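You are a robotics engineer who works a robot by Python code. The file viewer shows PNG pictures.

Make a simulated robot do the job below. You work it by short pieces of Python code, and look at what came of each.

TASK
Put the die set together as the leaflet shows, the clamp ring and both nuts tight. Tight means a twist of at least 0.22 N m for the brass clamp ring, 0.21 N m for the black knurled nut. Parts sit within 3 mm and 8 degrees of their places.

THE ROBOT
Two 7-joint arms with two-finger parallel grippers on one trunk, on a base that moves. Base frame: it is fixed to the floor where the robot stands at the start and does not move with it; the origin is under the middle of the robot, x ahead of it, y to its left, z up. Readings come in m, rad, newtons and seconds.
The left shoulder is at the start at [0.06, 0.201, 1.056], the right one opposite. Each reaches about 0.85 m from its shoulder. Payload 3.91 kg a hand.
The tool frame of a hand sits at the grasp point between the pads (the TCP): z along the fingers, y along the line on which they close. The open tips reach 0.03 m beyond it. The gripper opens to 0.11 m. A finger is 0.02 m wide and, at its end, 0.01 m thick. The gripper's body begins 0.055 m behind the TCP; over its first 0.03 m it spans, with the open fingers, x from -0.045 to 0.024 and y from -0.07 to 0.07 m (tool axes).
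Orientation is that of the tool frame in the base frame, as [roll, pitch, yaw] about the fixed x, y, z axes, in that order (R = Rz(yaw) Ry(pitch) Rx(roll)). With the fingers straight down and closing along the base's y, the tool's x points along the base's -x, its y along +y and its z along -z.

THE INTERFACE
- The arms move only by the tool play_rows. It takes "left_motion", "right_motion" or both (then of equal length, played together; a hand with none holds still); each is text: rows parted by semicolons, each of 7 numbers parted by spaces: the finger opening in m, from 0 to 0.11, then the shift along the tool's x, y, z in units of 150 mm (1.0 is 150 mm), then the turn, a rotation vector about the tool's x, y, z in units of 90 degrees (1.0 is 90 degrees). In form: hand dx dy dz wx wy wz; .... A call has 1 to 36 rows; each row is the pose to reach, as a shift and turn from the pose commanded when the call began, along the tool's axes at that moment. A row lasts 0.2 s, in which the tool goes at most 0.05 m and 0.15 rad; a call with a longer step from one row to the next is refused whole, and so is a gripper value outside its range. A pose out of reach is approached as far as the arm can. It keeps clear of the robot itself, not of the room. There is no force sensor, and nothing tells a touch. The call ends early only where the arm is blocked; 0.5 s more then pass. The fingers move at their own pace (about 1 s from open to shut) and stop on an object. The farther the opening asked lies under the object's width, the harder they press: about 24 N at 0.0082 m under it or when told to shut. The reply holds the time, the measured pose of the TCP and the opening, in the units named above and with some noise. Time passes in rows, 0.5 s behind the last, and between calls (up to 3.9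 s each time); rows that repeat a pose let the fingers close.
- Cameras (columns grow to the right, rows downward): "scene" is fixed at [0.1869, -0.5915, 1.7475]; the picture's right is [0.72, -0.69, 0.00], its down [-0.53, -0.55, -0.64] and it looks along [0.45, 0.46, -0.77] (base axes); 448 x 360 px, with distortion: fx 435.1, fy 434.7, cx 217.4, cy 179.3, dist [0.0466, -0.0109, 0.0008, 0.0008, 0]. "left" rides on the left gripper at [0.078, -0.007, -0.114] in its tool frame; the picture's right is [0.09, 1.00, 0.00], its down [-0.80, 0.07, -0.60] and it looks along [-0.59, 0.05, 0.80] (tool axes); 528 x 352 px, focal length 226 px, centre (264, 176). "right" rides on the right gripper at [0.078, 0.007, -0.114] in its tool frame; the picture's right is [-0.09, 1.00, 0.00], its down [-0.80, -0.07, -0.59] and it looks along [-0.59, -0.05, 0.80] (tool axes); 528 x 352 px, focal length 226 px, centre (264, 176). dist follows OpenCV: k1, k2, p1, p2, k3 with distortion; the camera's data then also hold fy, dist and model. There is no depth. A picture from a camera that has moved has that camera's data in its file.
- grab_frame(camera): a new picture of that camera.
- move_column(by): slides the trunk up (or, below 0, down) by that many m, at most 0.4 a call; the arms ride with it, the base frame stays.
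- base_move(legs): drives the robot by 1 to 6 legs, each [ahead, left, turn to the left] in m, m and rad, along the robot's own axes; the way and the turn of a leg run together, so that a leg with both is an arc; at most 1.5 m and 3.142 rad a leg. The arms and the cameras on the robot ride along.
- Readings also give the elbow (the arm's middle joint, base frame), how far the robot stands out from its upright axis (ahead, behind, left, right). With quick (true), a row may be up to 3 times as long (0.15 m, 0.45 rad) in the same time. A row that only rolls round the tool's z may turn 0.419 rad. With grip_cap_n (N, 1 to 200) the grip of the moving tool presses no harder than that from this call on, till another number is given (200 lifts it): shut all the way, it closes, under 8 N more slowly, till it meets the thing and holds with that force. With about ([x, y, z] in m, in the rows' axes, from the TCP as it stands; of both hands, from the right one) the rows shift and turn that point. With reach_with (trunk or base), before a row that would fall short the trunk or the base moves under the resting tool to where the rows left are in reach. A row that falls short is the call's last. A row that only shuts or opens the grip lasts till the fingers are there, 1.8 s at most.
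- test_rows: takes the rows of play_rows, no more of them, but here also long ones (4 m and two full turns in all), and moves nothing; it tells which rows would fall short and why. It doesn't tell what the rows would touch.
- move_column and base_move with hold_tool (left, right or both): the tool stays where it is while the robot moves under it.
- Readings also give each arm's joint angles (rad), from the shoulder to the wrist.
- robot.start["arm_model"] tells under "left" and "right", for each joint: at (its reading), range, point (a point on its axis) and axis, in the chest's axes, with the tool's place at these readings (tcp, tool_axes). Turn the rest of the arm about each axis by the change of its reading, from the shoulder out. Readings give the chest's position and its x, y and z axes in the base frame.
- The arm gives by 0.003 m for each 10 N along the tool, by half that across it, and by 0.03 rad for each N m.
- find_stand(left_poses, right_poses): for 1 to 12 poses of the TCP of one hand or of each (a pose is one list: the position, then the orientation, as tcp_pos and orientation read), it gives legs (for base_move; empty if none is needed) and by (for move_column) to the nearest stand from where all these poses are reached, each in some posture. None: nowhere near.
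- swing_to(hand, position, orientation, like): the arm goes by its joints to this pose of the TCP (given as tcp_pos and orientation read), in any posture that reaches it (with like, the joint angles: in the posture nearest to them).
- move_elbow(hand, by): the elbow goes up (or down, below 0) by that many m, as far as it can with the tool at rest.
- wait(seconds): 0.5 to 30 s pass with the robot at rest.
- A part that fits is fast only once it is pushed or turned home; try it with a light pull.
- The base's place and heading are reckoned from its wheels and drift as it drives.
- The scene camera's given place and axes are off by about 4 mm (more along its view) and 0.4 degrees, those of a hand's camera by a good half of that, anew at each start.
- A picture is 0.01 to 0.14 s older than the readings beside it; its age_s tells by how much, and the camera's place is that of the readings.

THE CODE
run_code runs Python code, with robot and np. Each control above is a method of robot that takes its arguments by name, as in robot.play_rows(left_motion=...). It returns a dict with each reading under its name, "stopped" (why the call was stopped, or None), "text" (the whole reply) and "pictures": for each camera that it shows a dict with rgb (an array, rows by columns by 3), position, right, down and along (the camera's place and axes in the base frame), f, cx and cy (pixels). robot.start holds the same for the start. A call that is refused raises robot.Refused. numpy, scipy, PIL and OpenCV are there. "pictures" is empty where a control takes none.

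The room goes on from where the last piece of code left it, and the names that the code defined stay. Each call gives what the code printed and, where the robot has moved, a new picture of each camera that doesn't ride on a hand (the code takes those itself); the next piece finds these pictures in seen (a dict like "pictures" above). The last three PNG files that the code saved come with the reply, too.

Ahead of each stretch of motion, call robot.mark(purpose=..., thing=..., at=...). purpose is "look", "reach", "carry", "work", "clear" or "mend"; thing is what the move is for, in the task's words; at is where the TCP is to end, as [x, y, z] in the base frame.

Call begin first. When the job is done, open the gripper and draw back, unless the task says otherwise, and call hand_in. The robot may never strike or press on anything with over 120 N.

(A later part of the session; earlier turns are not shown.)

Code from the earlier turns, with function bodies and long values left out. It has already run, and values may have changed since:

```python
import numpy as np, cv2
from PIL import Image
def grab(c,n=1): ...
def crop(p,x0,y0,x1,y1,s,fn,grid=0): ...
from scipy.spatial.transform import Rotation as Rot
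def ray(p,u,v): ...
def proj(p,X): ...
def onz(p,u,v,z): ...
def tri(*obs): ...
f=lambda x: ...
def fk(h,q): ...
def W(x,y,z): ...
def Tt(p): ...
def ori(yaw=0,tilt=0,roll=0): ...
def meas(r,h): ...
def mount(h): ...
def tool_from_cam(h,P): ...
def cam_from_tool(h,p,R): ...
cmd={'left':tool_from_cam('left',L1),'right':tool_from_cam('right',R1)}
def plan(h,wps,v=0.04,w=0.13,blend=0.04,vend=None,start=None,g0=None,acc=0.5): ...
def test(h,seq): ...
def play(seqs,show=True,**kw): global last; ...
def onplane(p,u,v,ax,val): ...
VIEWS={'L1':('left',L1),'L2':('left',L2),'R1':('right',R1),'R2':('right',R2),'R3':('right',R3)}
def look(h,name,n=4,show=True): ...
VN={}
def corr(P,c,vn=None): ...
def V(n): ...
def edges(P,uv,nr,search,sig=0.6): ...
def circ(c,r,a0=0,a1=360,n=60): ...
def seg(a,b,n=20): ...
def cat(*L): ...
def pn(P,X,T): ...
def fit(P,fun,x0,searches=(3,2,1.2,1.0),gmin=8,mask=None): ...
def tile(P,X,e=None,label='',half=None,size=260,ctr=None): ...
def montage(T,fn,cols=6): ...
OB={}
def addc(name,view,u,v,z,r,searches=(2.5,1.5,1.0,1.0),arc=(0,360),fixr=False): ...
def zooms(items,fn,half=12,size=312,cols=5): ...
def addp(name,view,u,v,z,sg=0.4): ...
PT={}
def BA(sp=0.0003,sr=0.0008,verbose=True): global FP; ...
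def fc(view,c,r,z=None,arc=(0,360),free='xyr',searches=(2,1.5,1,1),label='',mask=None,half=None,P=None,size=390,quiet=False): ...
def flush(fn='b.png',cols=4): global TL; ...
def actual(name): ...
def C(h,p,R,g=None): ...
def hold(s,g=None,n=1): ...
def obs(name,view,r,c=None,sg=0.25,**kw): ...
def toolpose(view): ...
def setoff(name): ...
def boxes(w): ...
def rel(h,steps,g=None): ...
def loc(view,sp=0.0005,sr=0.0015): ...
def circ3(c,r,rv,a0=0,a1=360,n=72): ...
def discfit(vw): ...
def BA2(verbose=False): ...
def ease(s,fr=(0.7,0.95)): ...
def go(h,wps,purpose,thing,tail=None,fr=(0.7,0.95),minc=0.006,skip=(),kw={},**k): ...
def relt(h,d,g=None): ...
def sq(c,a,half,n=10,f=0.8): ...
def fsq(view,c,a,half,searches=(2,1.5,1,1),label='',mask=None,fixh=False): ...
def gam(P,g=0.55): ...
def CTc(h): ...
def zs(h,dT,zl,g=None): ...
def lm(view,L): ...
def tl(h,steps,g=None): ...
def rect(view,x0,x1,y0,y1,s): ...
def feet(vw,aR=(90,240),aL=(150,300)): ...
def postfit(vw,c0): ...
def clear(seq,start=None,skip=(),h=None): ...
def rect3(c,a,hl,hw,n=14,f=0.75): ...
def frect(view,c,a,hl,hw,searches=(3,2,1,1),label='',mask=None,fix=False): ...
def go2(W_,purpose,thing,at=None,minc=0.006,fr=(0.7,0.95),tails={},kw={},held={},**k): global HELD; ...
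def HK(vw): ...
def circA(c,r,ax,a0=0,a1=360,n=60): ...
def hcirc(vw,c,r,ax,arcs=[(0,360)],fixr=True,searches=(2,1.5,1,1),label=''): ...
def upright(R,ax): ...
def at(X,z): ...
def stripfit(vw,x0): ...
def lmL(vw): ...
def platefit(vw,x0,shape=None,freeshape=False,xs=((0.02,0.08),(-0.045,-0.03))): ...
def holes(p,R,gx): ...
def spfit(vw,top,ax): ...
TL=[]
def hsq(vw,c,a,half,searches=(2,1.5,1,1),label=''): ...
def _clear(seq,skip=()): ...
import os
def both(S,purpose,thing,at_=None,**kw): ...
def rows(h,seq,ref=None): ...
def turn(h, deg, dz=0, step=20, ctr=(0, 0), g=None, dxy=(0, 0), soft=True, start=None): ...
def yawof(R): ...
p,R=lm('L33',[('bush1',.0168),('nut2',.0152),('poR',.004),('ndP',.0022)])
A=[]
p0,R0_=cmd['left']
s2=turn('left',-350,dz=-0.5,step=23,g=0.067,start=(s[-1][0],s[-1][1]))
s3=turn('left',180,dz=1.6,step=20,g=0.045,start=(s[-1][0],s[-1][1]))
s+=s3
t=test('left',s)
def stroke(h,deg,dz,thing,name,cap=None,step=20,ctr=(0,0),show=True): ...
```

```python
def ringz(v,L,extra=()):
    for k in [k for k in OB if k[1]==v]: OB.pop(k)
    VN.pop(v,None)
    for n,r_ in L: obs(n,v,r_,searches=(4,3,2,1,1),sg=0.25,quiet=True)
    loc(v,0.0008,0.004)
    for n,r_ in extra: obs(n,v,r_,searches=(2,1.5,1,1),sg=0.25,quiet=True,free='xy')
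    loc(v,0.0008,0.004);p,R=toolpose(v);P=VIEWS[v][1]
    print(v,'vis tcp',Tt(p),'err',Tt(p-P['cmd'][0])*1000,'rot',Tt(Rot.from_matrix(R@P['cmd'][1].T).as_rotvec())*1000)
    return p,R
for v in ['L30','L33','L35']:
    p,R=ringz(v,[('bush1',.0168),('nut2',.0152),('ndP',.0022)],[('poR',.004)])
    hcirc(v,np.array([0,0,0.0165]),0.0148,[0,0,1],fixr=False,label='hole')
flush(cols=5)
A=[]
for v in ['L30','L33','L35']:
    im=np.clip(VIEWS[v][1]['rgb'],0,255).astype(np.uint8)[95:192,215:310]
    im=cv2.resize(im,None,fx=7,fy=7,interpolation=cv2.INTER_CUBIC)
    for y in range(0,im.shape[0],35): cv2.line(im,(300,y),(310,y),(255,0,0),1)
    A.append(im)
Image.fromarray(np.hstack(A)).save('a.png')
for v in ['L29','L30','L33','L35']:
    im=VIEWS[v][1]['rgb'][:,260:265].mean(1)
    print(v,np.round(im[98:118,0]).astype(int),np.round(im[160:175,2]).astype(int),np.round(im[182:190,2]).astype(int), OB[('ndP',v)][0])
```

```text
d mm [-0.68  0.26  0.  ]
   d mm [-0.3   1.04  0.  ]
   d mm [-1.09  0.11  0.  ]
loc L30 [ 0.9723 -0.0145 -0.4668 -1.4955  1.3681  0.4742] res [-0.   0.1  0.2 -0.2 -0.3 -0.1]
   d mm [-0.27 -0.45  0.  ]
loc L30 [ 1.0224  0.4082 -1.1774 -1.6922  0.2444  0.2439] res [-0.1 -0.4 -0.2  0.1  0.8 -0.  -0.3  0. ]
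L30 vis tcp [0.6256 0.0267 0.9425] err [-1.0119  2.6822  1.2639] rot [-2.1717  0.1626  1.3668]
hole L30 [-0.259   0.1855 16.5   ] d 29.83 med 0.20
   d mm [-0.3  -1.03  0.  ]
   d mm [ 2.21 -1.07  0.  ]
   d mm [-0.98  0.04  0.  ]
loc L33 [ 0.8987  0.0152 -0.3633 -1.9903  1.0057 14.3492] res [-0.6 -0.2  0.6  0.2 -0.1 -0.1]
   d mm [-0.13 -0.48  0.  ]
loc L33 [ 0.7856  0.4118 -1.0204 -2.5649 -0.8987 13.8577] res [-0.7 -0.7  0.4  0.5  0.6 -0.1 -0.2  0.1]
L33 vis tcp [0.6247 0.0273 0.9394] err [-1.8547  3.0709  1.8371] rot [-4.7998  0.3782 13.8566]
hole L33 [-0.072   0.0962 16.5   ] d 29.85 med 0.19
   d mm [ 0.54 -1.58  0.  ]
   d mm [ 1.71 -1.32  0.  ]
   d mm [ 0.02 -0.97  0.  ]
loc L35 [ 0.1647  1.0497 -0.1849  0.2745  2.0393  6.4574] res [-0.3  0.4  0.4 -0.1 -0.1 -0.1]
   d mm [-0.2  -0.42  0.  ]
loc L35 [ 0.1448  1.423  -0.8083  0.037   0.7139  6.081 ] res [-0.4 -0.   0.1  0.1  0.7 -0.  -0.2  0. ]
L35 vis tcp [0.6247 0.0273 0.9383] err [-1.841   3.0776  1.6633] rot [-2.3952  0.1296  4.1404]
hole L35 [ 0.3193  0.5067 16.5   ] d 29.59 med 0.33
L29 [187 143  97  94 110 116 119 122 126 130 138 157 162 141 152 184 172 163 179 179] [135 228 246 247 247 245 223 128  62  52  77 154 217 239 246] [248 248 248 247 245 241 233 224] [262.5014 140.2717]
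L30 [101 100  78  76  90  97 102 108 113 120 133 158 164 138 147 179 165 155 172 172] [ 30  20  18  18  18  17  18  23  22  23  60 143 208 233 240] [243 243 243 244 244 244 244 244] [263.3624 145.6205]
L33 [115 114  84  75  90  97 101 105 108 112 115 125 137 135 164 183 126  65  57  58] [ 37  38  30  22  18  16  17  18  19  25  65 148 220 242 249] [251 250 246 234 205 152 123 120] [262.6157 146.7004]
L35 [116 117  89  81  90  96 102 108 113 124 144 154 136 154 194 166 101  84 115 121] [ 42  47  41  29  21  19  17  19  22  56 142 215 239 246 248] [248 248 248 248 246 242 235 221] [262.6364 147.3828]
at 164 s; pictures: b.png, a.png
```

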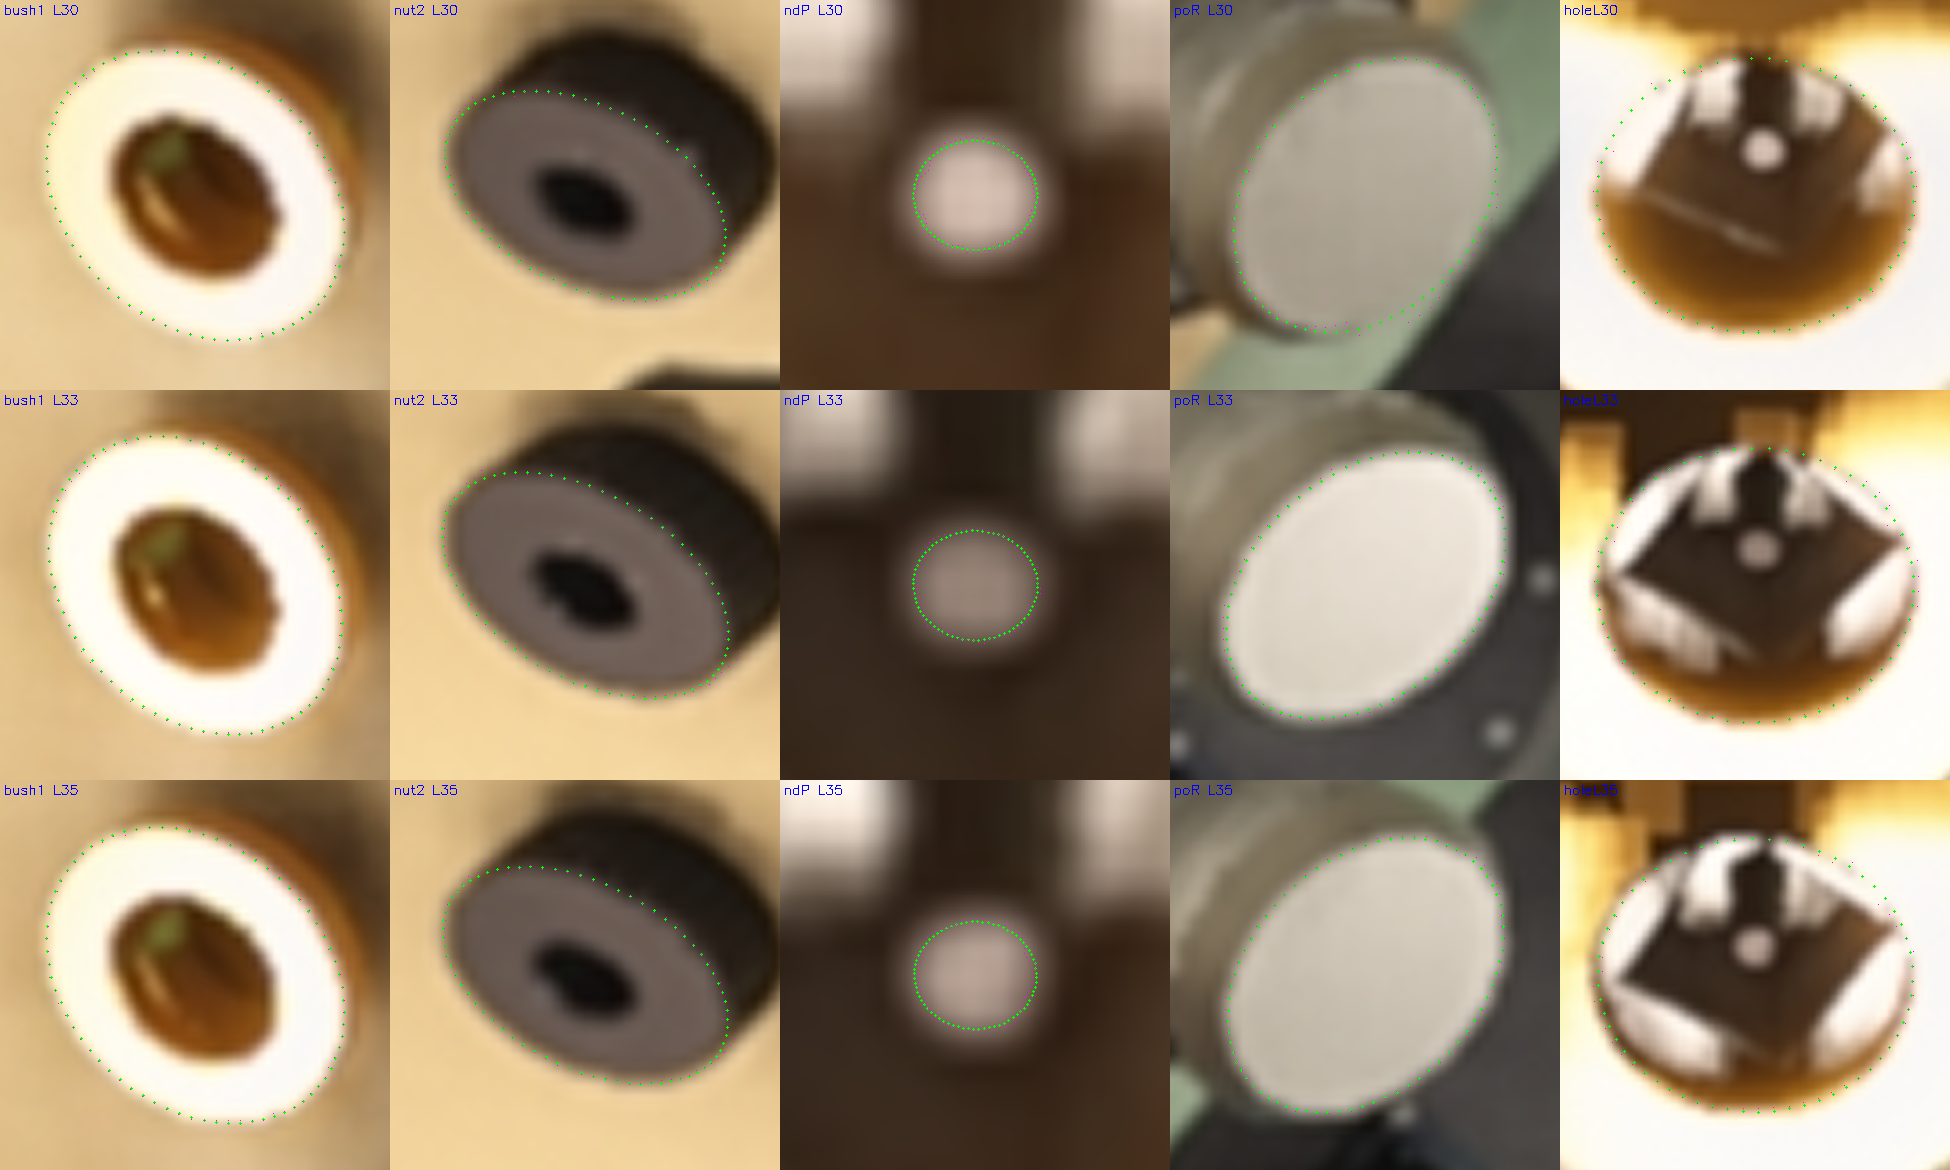

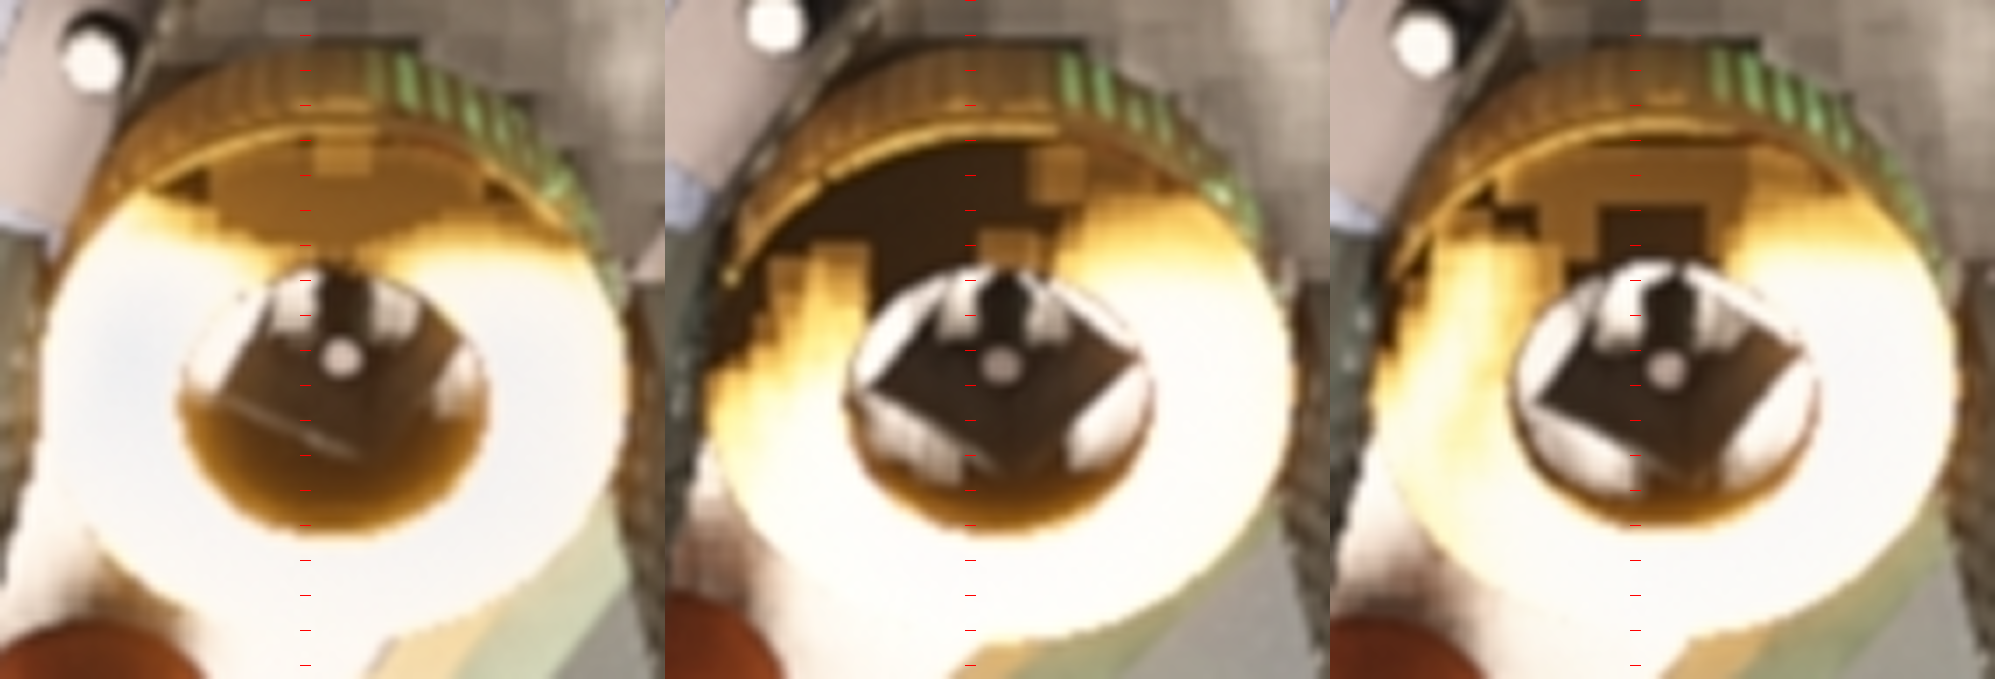

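```python
def regrip(h,back,deg,dz,gopen,gshut,thing,name,up=1.5,cap=None,ctr=(0,0),dxy=(0,0),step=20):
    p0,R0_=cmd[h]
    s=[(p0+np.array([0,0,up*0.00075]),R0_,gopen)];s+=hold(s)
    s+=turn(h,-back,dz=-up*0.25,step=23,g=gopen,start=(s[-1][0],s[-1][1]),dxy=dxy)
    s+=hold(s,gshut,1)
    if deg: s+=ease(turn(h,deg,dz=dz,step=step,g=gshut,start=(s[-1][0],s[-1][1]),ctr=ctr),(0.75,))
    print(len(s));t=test(h,s)
    if 'every row' not in t['text']: return
    robot.mark(purpose='work',thing=thing,at=s[-1][0].tolist())
    r=play({h:s},**({} if cap is None else dict(grip_cap_n=cap)));print('yaw',yawof(cmd[h][1]),r[h+" joints allow a turn about the tool's z of"])
    P=look(h,name,show=False);crop(P,0,0,528,260,3,'a.png',20);print('age',P['age_s'])
    return r
r=regrip('left',355,180,1.0,0.067,0.045,'brass clamp ring','L36',up=1.6,cap=16)
```

```text
31
every row is in reach
left t=171.7 T [0.6252 0.0269 0.939 ] err mm [-1.3085  2.6876  1.7988] rot [-0.0009  0.002  -0.0018] grip 0.0569 q [-0.414, 0.625, 0.222, 1.927, -0.546, 0.89, -0.175] col [-0.5, 0.09]
yaw -67.94262183167534 [3.316, -4.538]
L36 tcpT [0.625  0.0258 0.9391] err mm [-1.4746  1.5375  1.8684] rot [-0.0003  0.0023 -0.0043]
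age 0.106
at 172 s; pictures: scene, a.png
```

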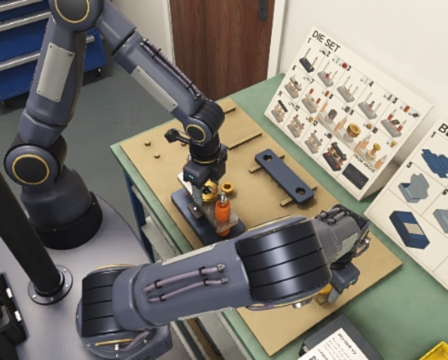

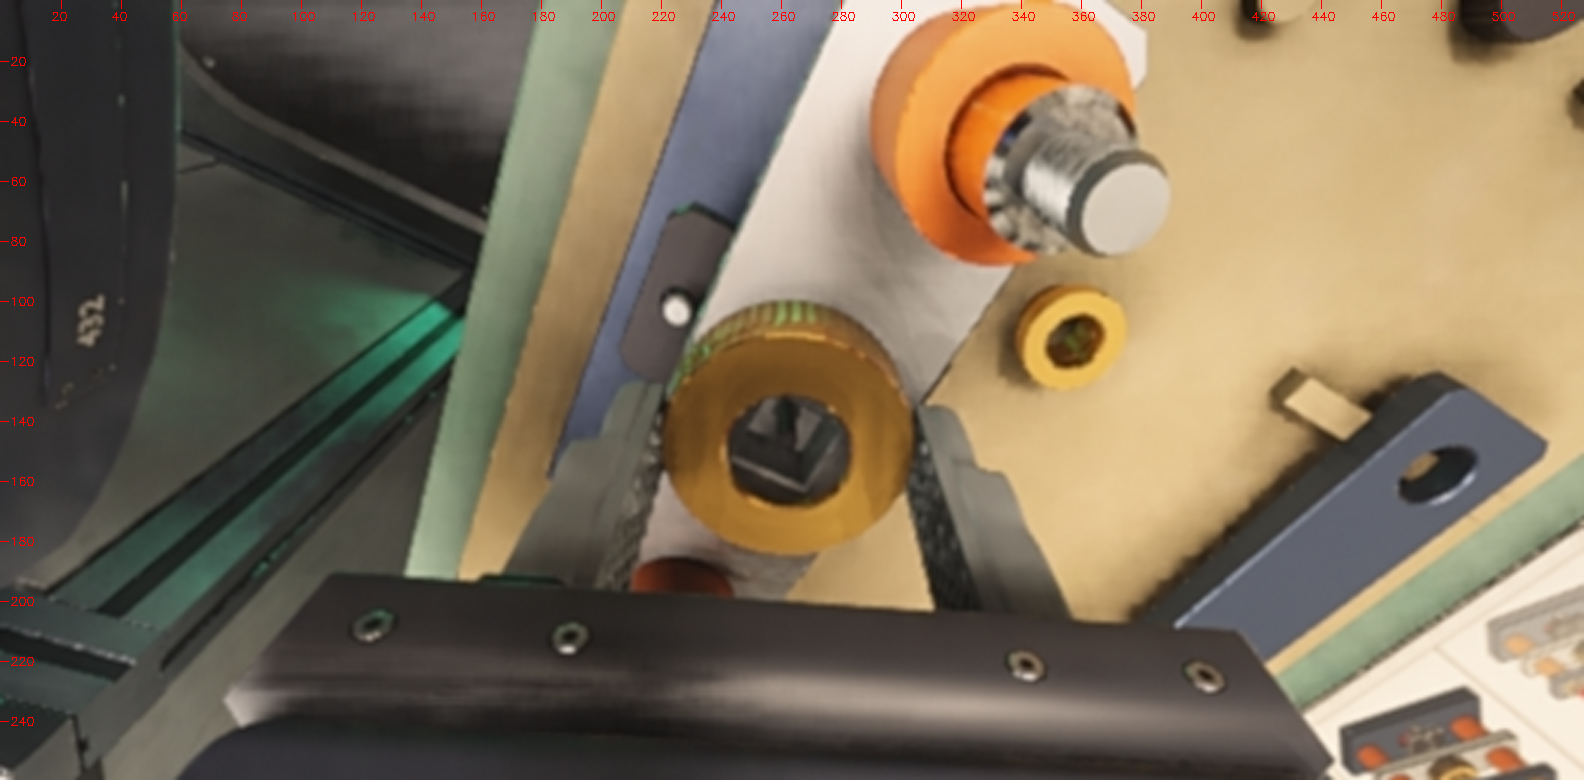

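```python
for v in ['L34','L36']:
    p,R=ringz(v,[('bush1',.0168),('blL',.0128)])
    for n,r_ in [('poL',.004),('pN2',.0035)]:
        c,_=fc(v,PT[n],r_,searches=(4,3,2,1,1),free='xy',label=n,quiet=True);print(n,Tt(c-PT[n])*1000,proj(V(v),c))
    hcirc(v,np.array([0,0,0.0165]),0.0286,[0,0,1],arcs=[(120,240)],fixr=True,label='far')
    print(OB[('bush1',v)][0],OB[('blL',v)][0])
flush(cols=5)
a=VIEWS['L34'][1]['rgb'];b=VIEWS['L36'][1]['rgb']
d=np.dstack([a.mean(2),b.mean(2),b.mean(2)])
crop({'rgb':d},150,0,528,210,4,'a.png',20)
```

```text
d mm [-1.03 -1.4   0.  ]
   d mm [-1.35 -1.93  0.  ]
loc L34 [ 0.8961  0.7688  0.1603  1.8669 -1.6165  3.2483] res [ 0.3  0.1  0.  -0.2]
loc L34 [ 0.8961  0.7688  0.1603  1.8669 -1.6165  3.2483] res [ 0.3  0.1  0.  -0.2]
L34 vis tcp [0.6244 0.0269 0.9396] err [-2.0655  2.6862  1.6297] rot [-1.454   1.7796 -0.0541]
poL [0.0149 0.0462 0.    ] [[371.1689  71.8381]]
pN2 [0.0165 0.6105 0.    ] [[225.3952 103.7077]]
far L34 [ 0.3153 -0.0062 16.5   ] d 57.20 med 0.15
[357.1679 113.8958] [477.369  157.6044]
   d mm [ 0.61 -1.04  0.  ]
   d mm [ 0.88 -1.79  0.  ]
loc L36 [-0.1619  0.5523 -0.098   1.2303  0.4867  4.6067] res [-0.1 -0.   0.2 -0.2]
loc L36 [-0.1619  0.5523 -0.098   1.2303  0.4867  4.6067] res [-0.1 -0.   0.2 -0.2]
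L36 vis tcp [0.6248 0.0263 0.939 ] err [-1.7321  2.0493  1.7695] rot [0.8277 3.0243 0.2646]
poL [0.6054 0.184  0.    ] [[374.5491  69.6832]]
pN2 [-0.0275  0.5203  0.    ] [[225.1386 103.3684]]
far L36 [ 1.3496  0.0639 16.5   ] d 57.20 med 0.18
[357.6094 113.7725] [478.0743 157.69  ]
at 172 s; pictures: b.png, a.png
```

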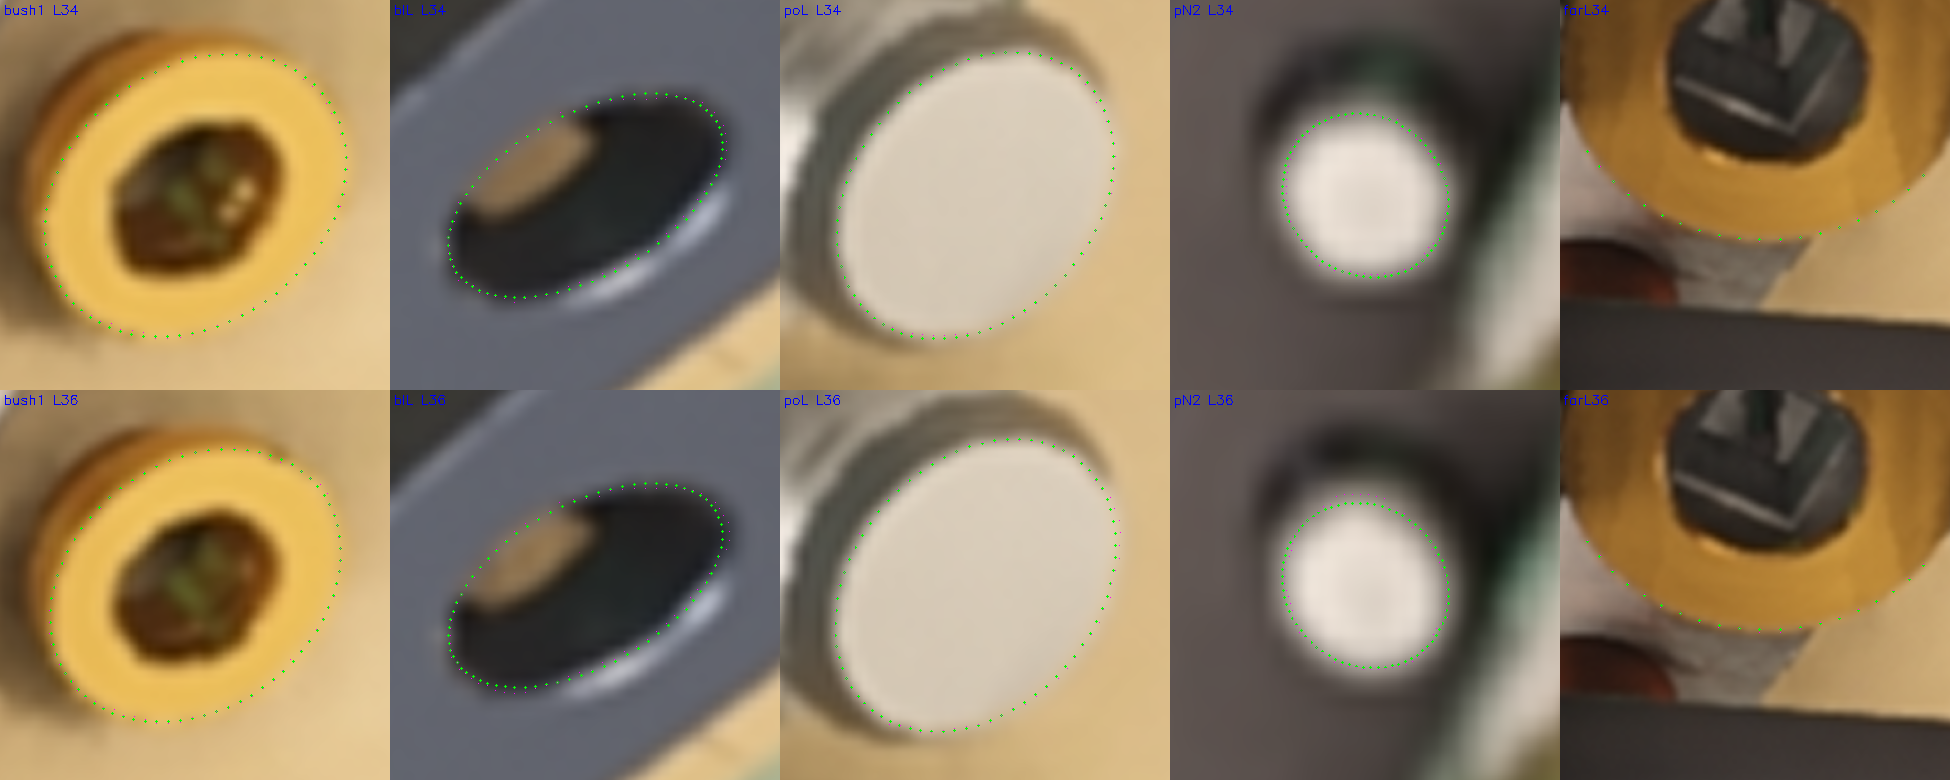

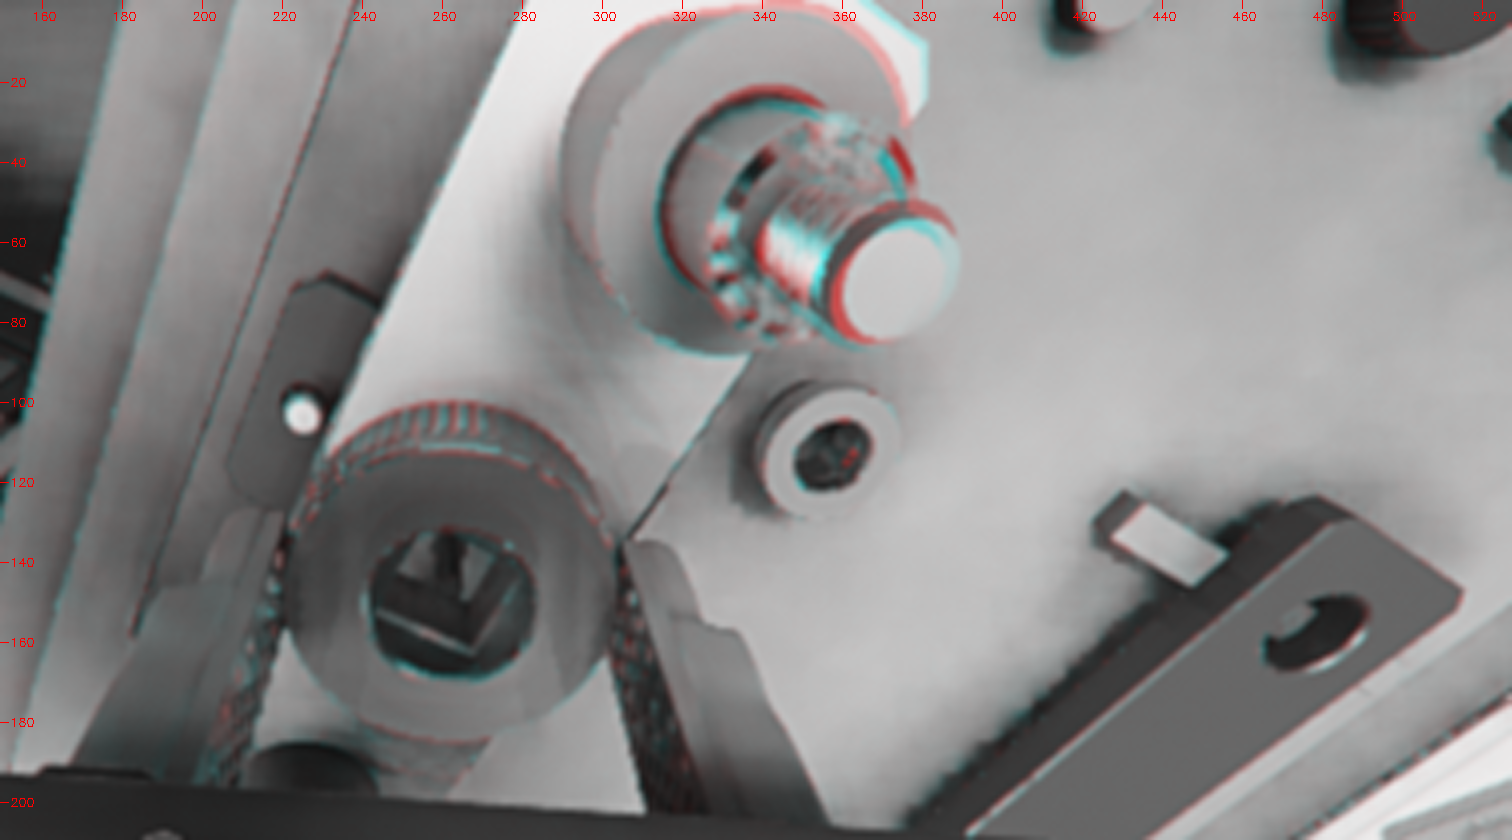

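```python
r=stroke('left',175,0.7,'brass clamp ring','L37',cap=16)
p,R=ringz('L37',[('bush1',.0168),('nut2',.0152),('ndP',.0022)],[('poR',.004)]);TL.clear()
A=[]
for v in ['L33','L35','L37']:
    im=np.clip(VIEWS[v][1]['rgb'],0,255).astype(np.uint8)[95:192,215:310]
    im=cv2.resize(im,None,fx=7,fy=7,interpolation=cv2.INTER_CUBIC)
    for y in range(0,im.shape[0],35): cv2.line(im,(300,y),(310,y),(255,0,0),1)
    A.append(im)
Image.fromarray(np.hstack(A)).save('b.png')
for v in ['L33','L35','L37']:
    im=VIEWS[v][1]['rgb'][:,260:265].mean(1)
    print(v,np.round(im[98:118,0]).astype(int),np.round(im[160:175,2]).astype(int),np.round(im[182:190,2]).astype(int), OB[('ndP',v)][0])
```

```text
every row is in reach
left t=174.1 T [0.6247 0.0282 0.9368] err mm [-1.7652  4.026   0.2988] rot [ 0.0004  0.0039 -0.0014] grip 0.0569 q [0.049, 0.812, 0.853, 1.927, -0.96, 1.155, -2.901] col [-0.5, 0.09]
yaw 117.05736308017367 [0.175, -6.283]
L37 tcpT [0.6251 0.0276 0.9371] err mm [-1.391   3.4129  0.6058] rot [ 0.0017  0.0035 -0.0034]
age 0.116
   d mm [ 1.07 -1.28  0.  ]
   d mm [ 3.05 -2.05  0.  ]
   d mm [ 0.8  -0.19  0.  ]
loc L37 [-0.6494  0.199   0.226  -0.0384  0.5826 12.769 ] res [-0.5 -0.2  0.5  0.3  0.2  0.1]
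   d mm [-0.11 -0.24  0.  ]
loc L37 [-0.6572  0.4098 -0.1076 -0.2479 -0.1229 12.558 ] res [-0.5 -0.5  0.3  0.5  0.7  0.1 -0.1  0. ]
L37 vis tcp [0.6244 0.0279 0.937 ] err [-2.1307  3.7021  0.4981] rot [1.4363 3.3418 9.1114]
L33 [115 114  84  75  90  97 101 105 108 112 115 125 137 135 164 183 126  65  57  58] [ 37  38  30  22  18  16  17  18  19  25  65 148 220 242 249] [251 250 246 234 205 152 123 120] [262.6157 146.7004]
L35 [116 117  89  81  90  96 102 108 113 124 144 154 136 154 194 166 101  84 115 121] [ 42  47  41  29  21  19  17  19  22  56 142 215 239 246 248] [248 248 248 248 246 242 235 221] [262.6364 147.3828]
L37 [122 116  93  85  93  98 104 109 122 147 153 132 158 195 145  74  58  79 110 120] [ 55  96 137 145 129 120 107  63  66 147 216 237 244 245 245] [246 245 245 244 242 238 229 213] [262.7446 147.2459]
at 174 s; pictures: scene, a.png, b.png
```

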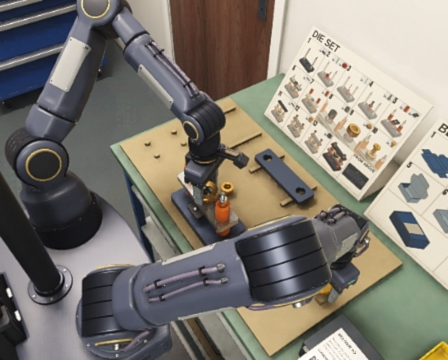

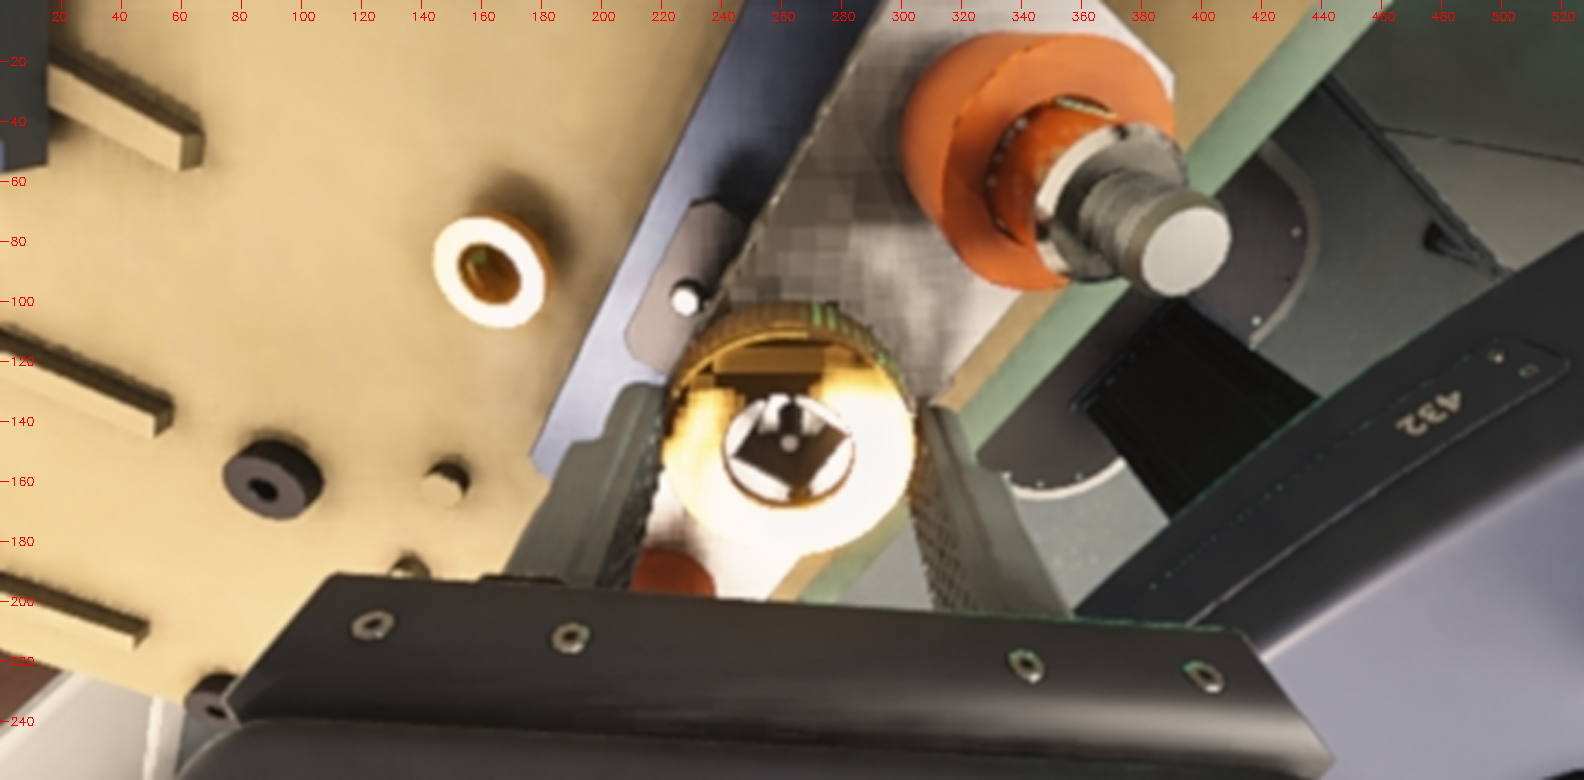

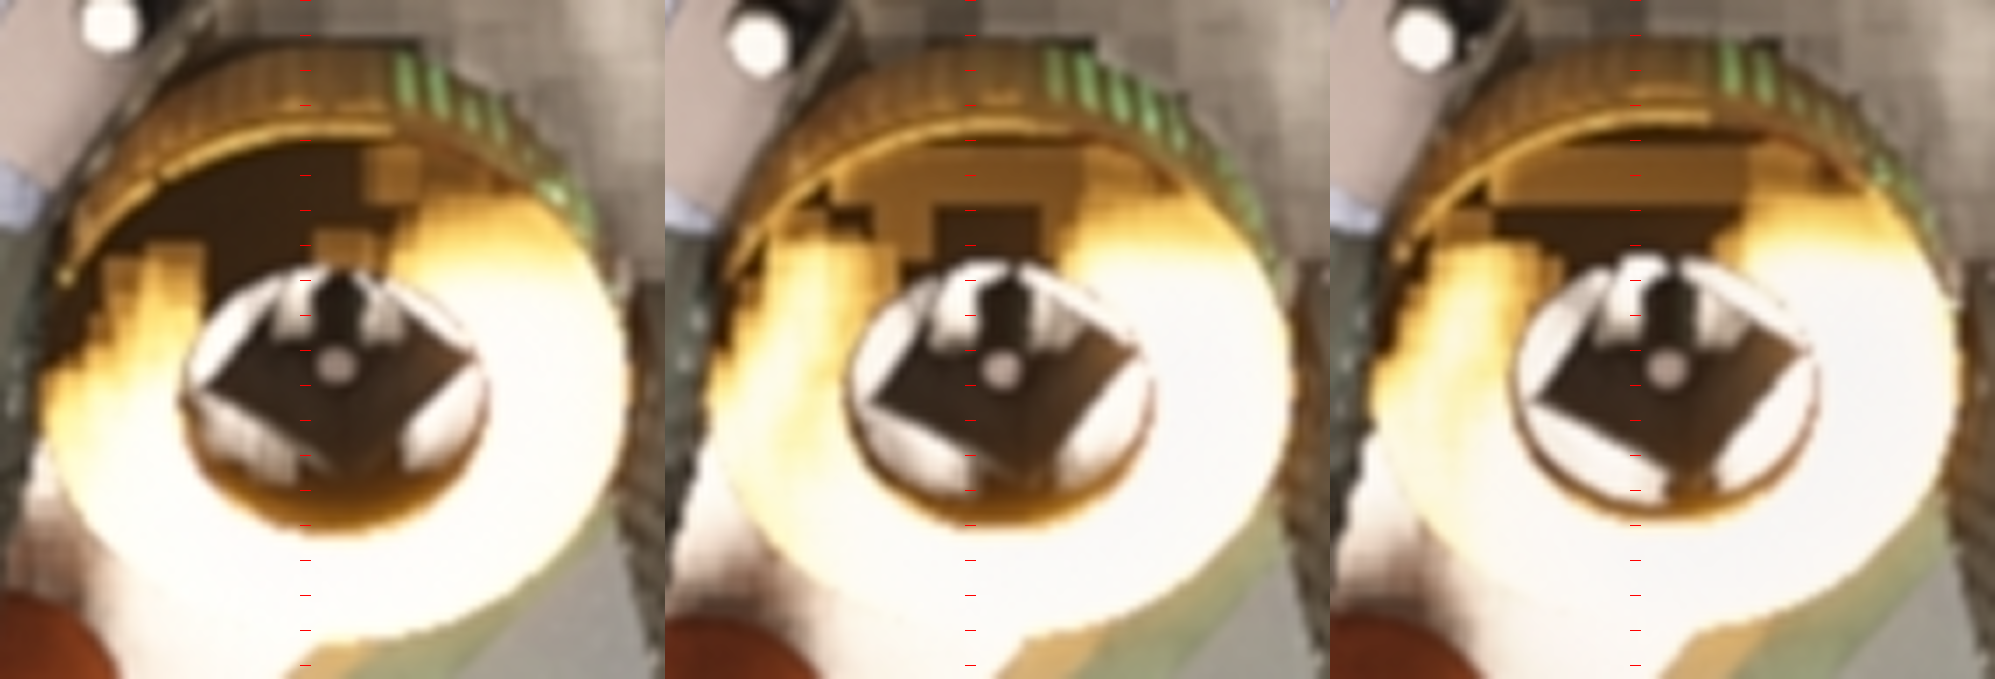

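```python
r=regrip('left',270,95,0.5,0.067,0.045,'brass clamp ring','L38',up=0.0,cap=16,step=16)
p,R=ringz('L38',[('bush1',.0168),('blL',.0128)],[('poL',.004),('pN2',.0035)])
hcirc('L38',np.array([0,0,0.0165]),0.0286,[0,0,1],arcs=[(120,240)],fixr=True,label='far');flush(cols=5)
```

```text
24
every row is in reach
left t=180.7 T [0.6252 0.0265 0.936 ] err mm [-1.3323  2.276  -0.0012] rot [-0.0064 -0.0004 -0.0048] grip 0.0569 q [-0.408, 0.625, 0.225, 1.932, -0.553, 0.88, -0.175] col [-0.5, 0.09]
yaw -67.94262183167537 [3.316, -4.538]
L38 tcpT [0.6258 0.0251 0.9358] err mm [-0.7552  0.8797 -0.18  ] rot [-0.0057 -0.0025 -0.0074]
age 0.117
   d mm [ 0.76 -1.84  0.  ]
   d mm [ 0.35 -3.98  0.  ]
loc L38 [-0.3456  0.6811  0.1351  1.4364 -1.5918 13.3125] res [-0.4 -0.1  0.4 -0.1]
   d mm [ 0.11 -0.31  0.  ]
   d mm [0.61 0.71 0.  ]
loc L38 [-0.779   0.9034  1.1267 -1.4248  0.0659 14.5387] res [ 0.7 -0.4 -0.   0.   0.  -0.1 -0.7  0.7]
L38 vis tcp [0.6248 0.0258 0.9369] err [-1.6679  1.6059  0.9485] rot [-7.1286 -2.6978  7.1106]
far L38 [ 1.4429  0.0464 16.5   ] d 57.20 med 0.13
at 181 s; pictures: scene, a.png, b.png
```

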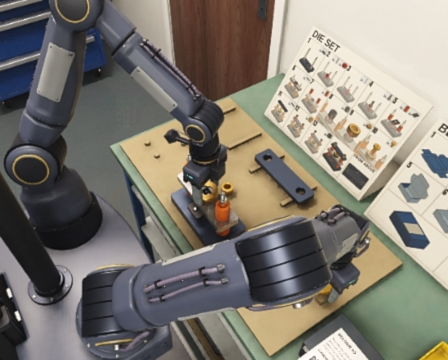

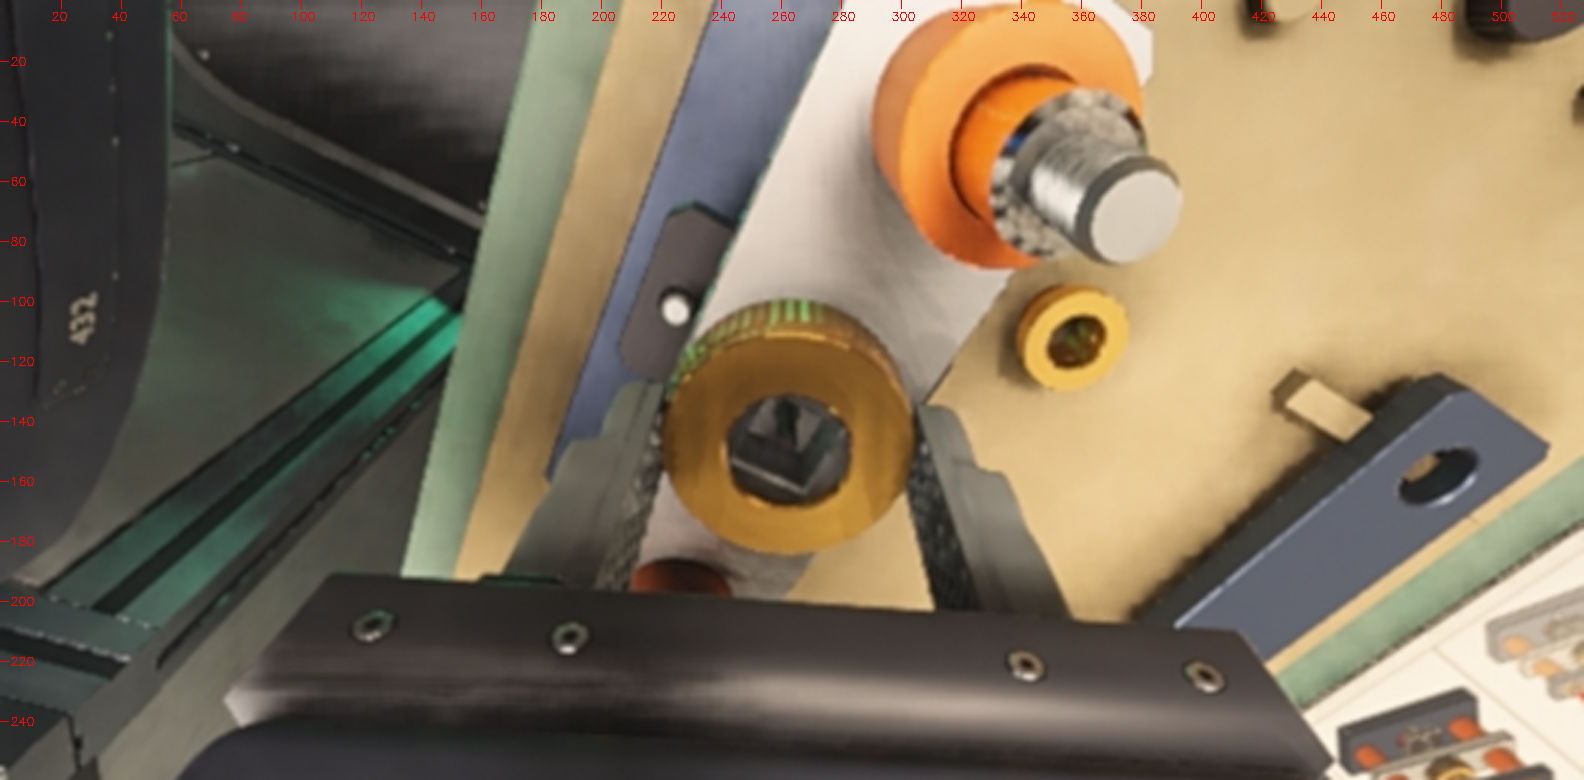

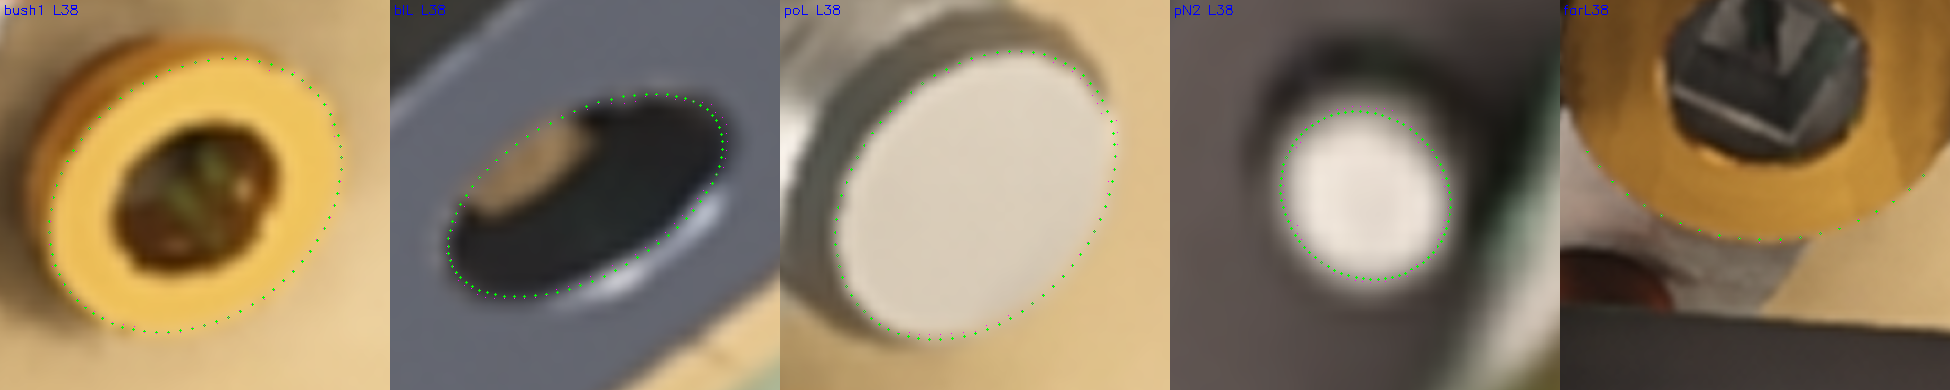

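```python
def stroke(h,deg,dz,thing,name,cap=None,step=20,ctr=(0,0),show=True,fr=(0.6,0.9,0.99)):
    s=turn(h,deg,dz=dz,step=step,ctr=ctr);s=ease(s,fr);t=test(h,s)
    if 'every row' not in t['text']: return
    robot.mark(purpose='work',thing=thing,at=s[-1][0].tolist())
    r=play({h:s},**({} if cap is None else dict(grip_cap_n=cap)));print('yaw',yawof(cmd[h][1]),r[h+" joints allow a turn about the tool's z of"])
    P=look(h,name,show=False);print('age',P['age_s'])
    if show: crop(P,0,0,528,260,3,'a.png',20)
    return r
r=stroke('left',85,0.4,'brass clamp ring','L39',cap=16,step=16)
```

```text
every row is in reach
left t=182.7 T [0.6245 0.0271 0.9368] err mm [-2.052   2.8522  1.1988] rot [ 0.0013 -0.0031  0.0178] grip 0.0567 q [-0.173, 0.686, 0.536, 1.929, -0.759, 0.99, -1.464] col [-0.5, 0.09]
yaw -152.94277144497093 [1.745, -6.109]
L39 tcpT [0.6249 0.0265 0.9369] err mm [-1.5684  2.286   1.2685] rot [ 0.0018 -0.0006  0.0167]
age 0.129
at 183 s; pictures: scene, a.png
```

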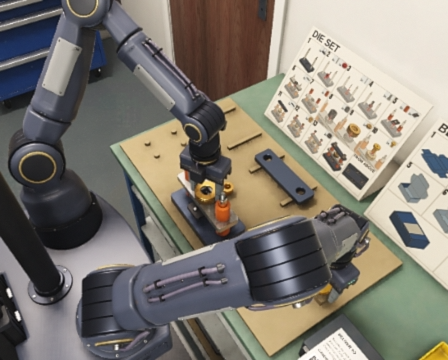

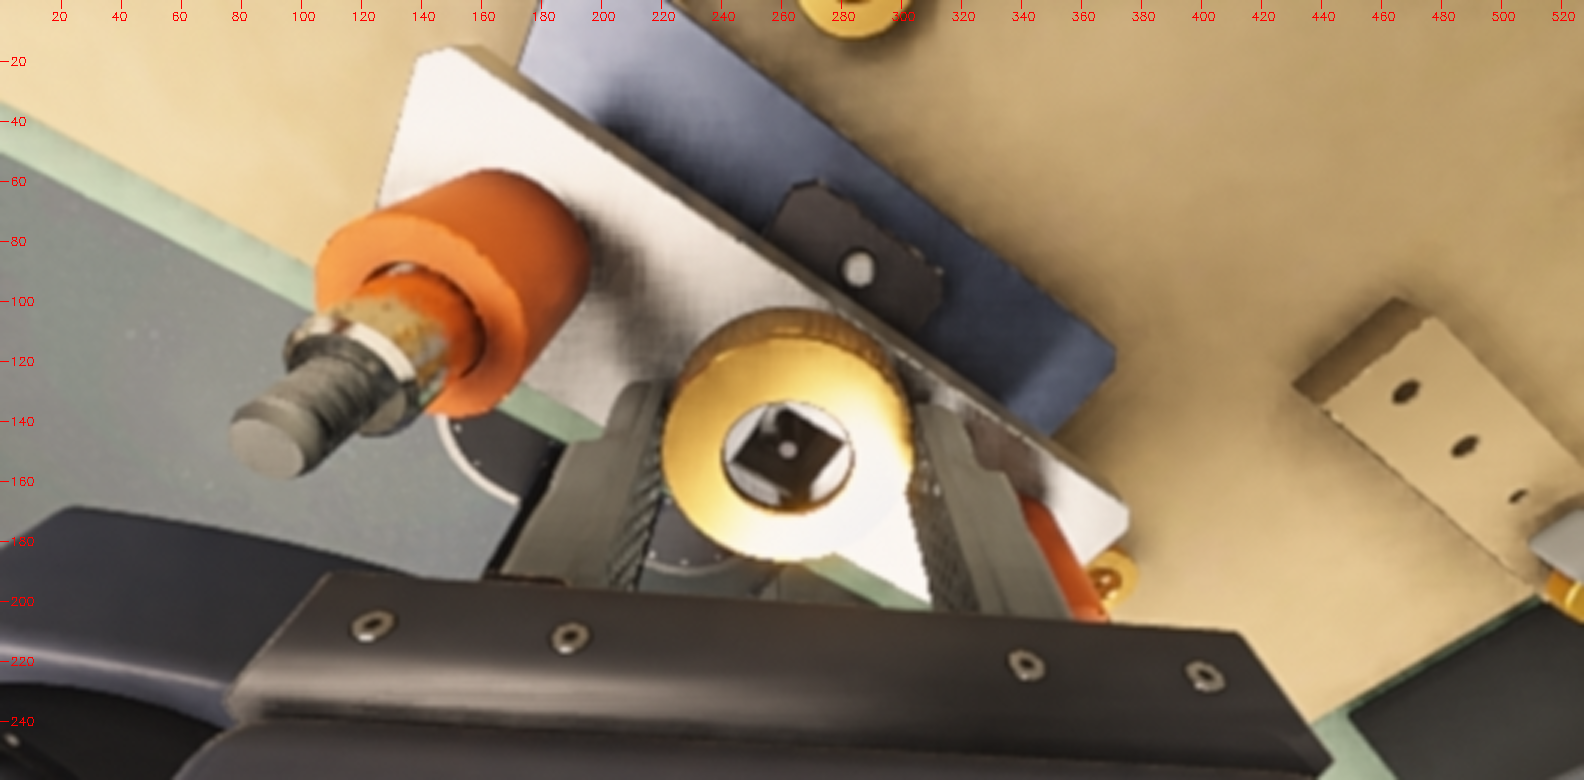

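```python
v='L39';Pv=V(v)
for n,r_ in [('poL',.004),('pF2',.0035),('ndP',.0022)]:
    c,_=fc(v,PT[n],r_,searches=(4,3,2,1,1),free='xy',label=n,quiet=True);print(n,Tt(c-PT[n])*1000)
c,_=fc(v,PT['bush1'],0.0168,arc=(130,240),searches=(4,3,2,1,1),free='xy',label='b1',quiet=True);print('bush1',Tt(c-PT['bush1'])*1000)
for n in ['ndH','p2H']:
    print(n,proj(Pv,PT[n]))
flush()
crop(VIEWS[v][1],420,90,528,200,8,'a.png',10)
Ps2=grab('scene',3)
print(sorted([f for f in os.listdir('pics') if 'scene.png' in f])[-12:])
```

```text
poL [ 0.4273 -0.7246  0.    ]
pF2 [ 0.2118 -0.1027  0.    ]
ndP [-0.0376 -0.7579  0.    ]
bush1 [ 0.6294 -0.781   0.    ]
ndH [[506.4909 164.2505]]
p2H [[488.9152 148.6934]]
['607_scene.png', '614_scene.png', '627_scene.png', '634_scene.png', '641_scene.png', '648_scene.png', '655_scene.png', '662_scene.png', '669_scene.png', '670_scene.png', '671_scene.png', '672_scene.png']
at 183 s; pictures: b.png, a.png
```

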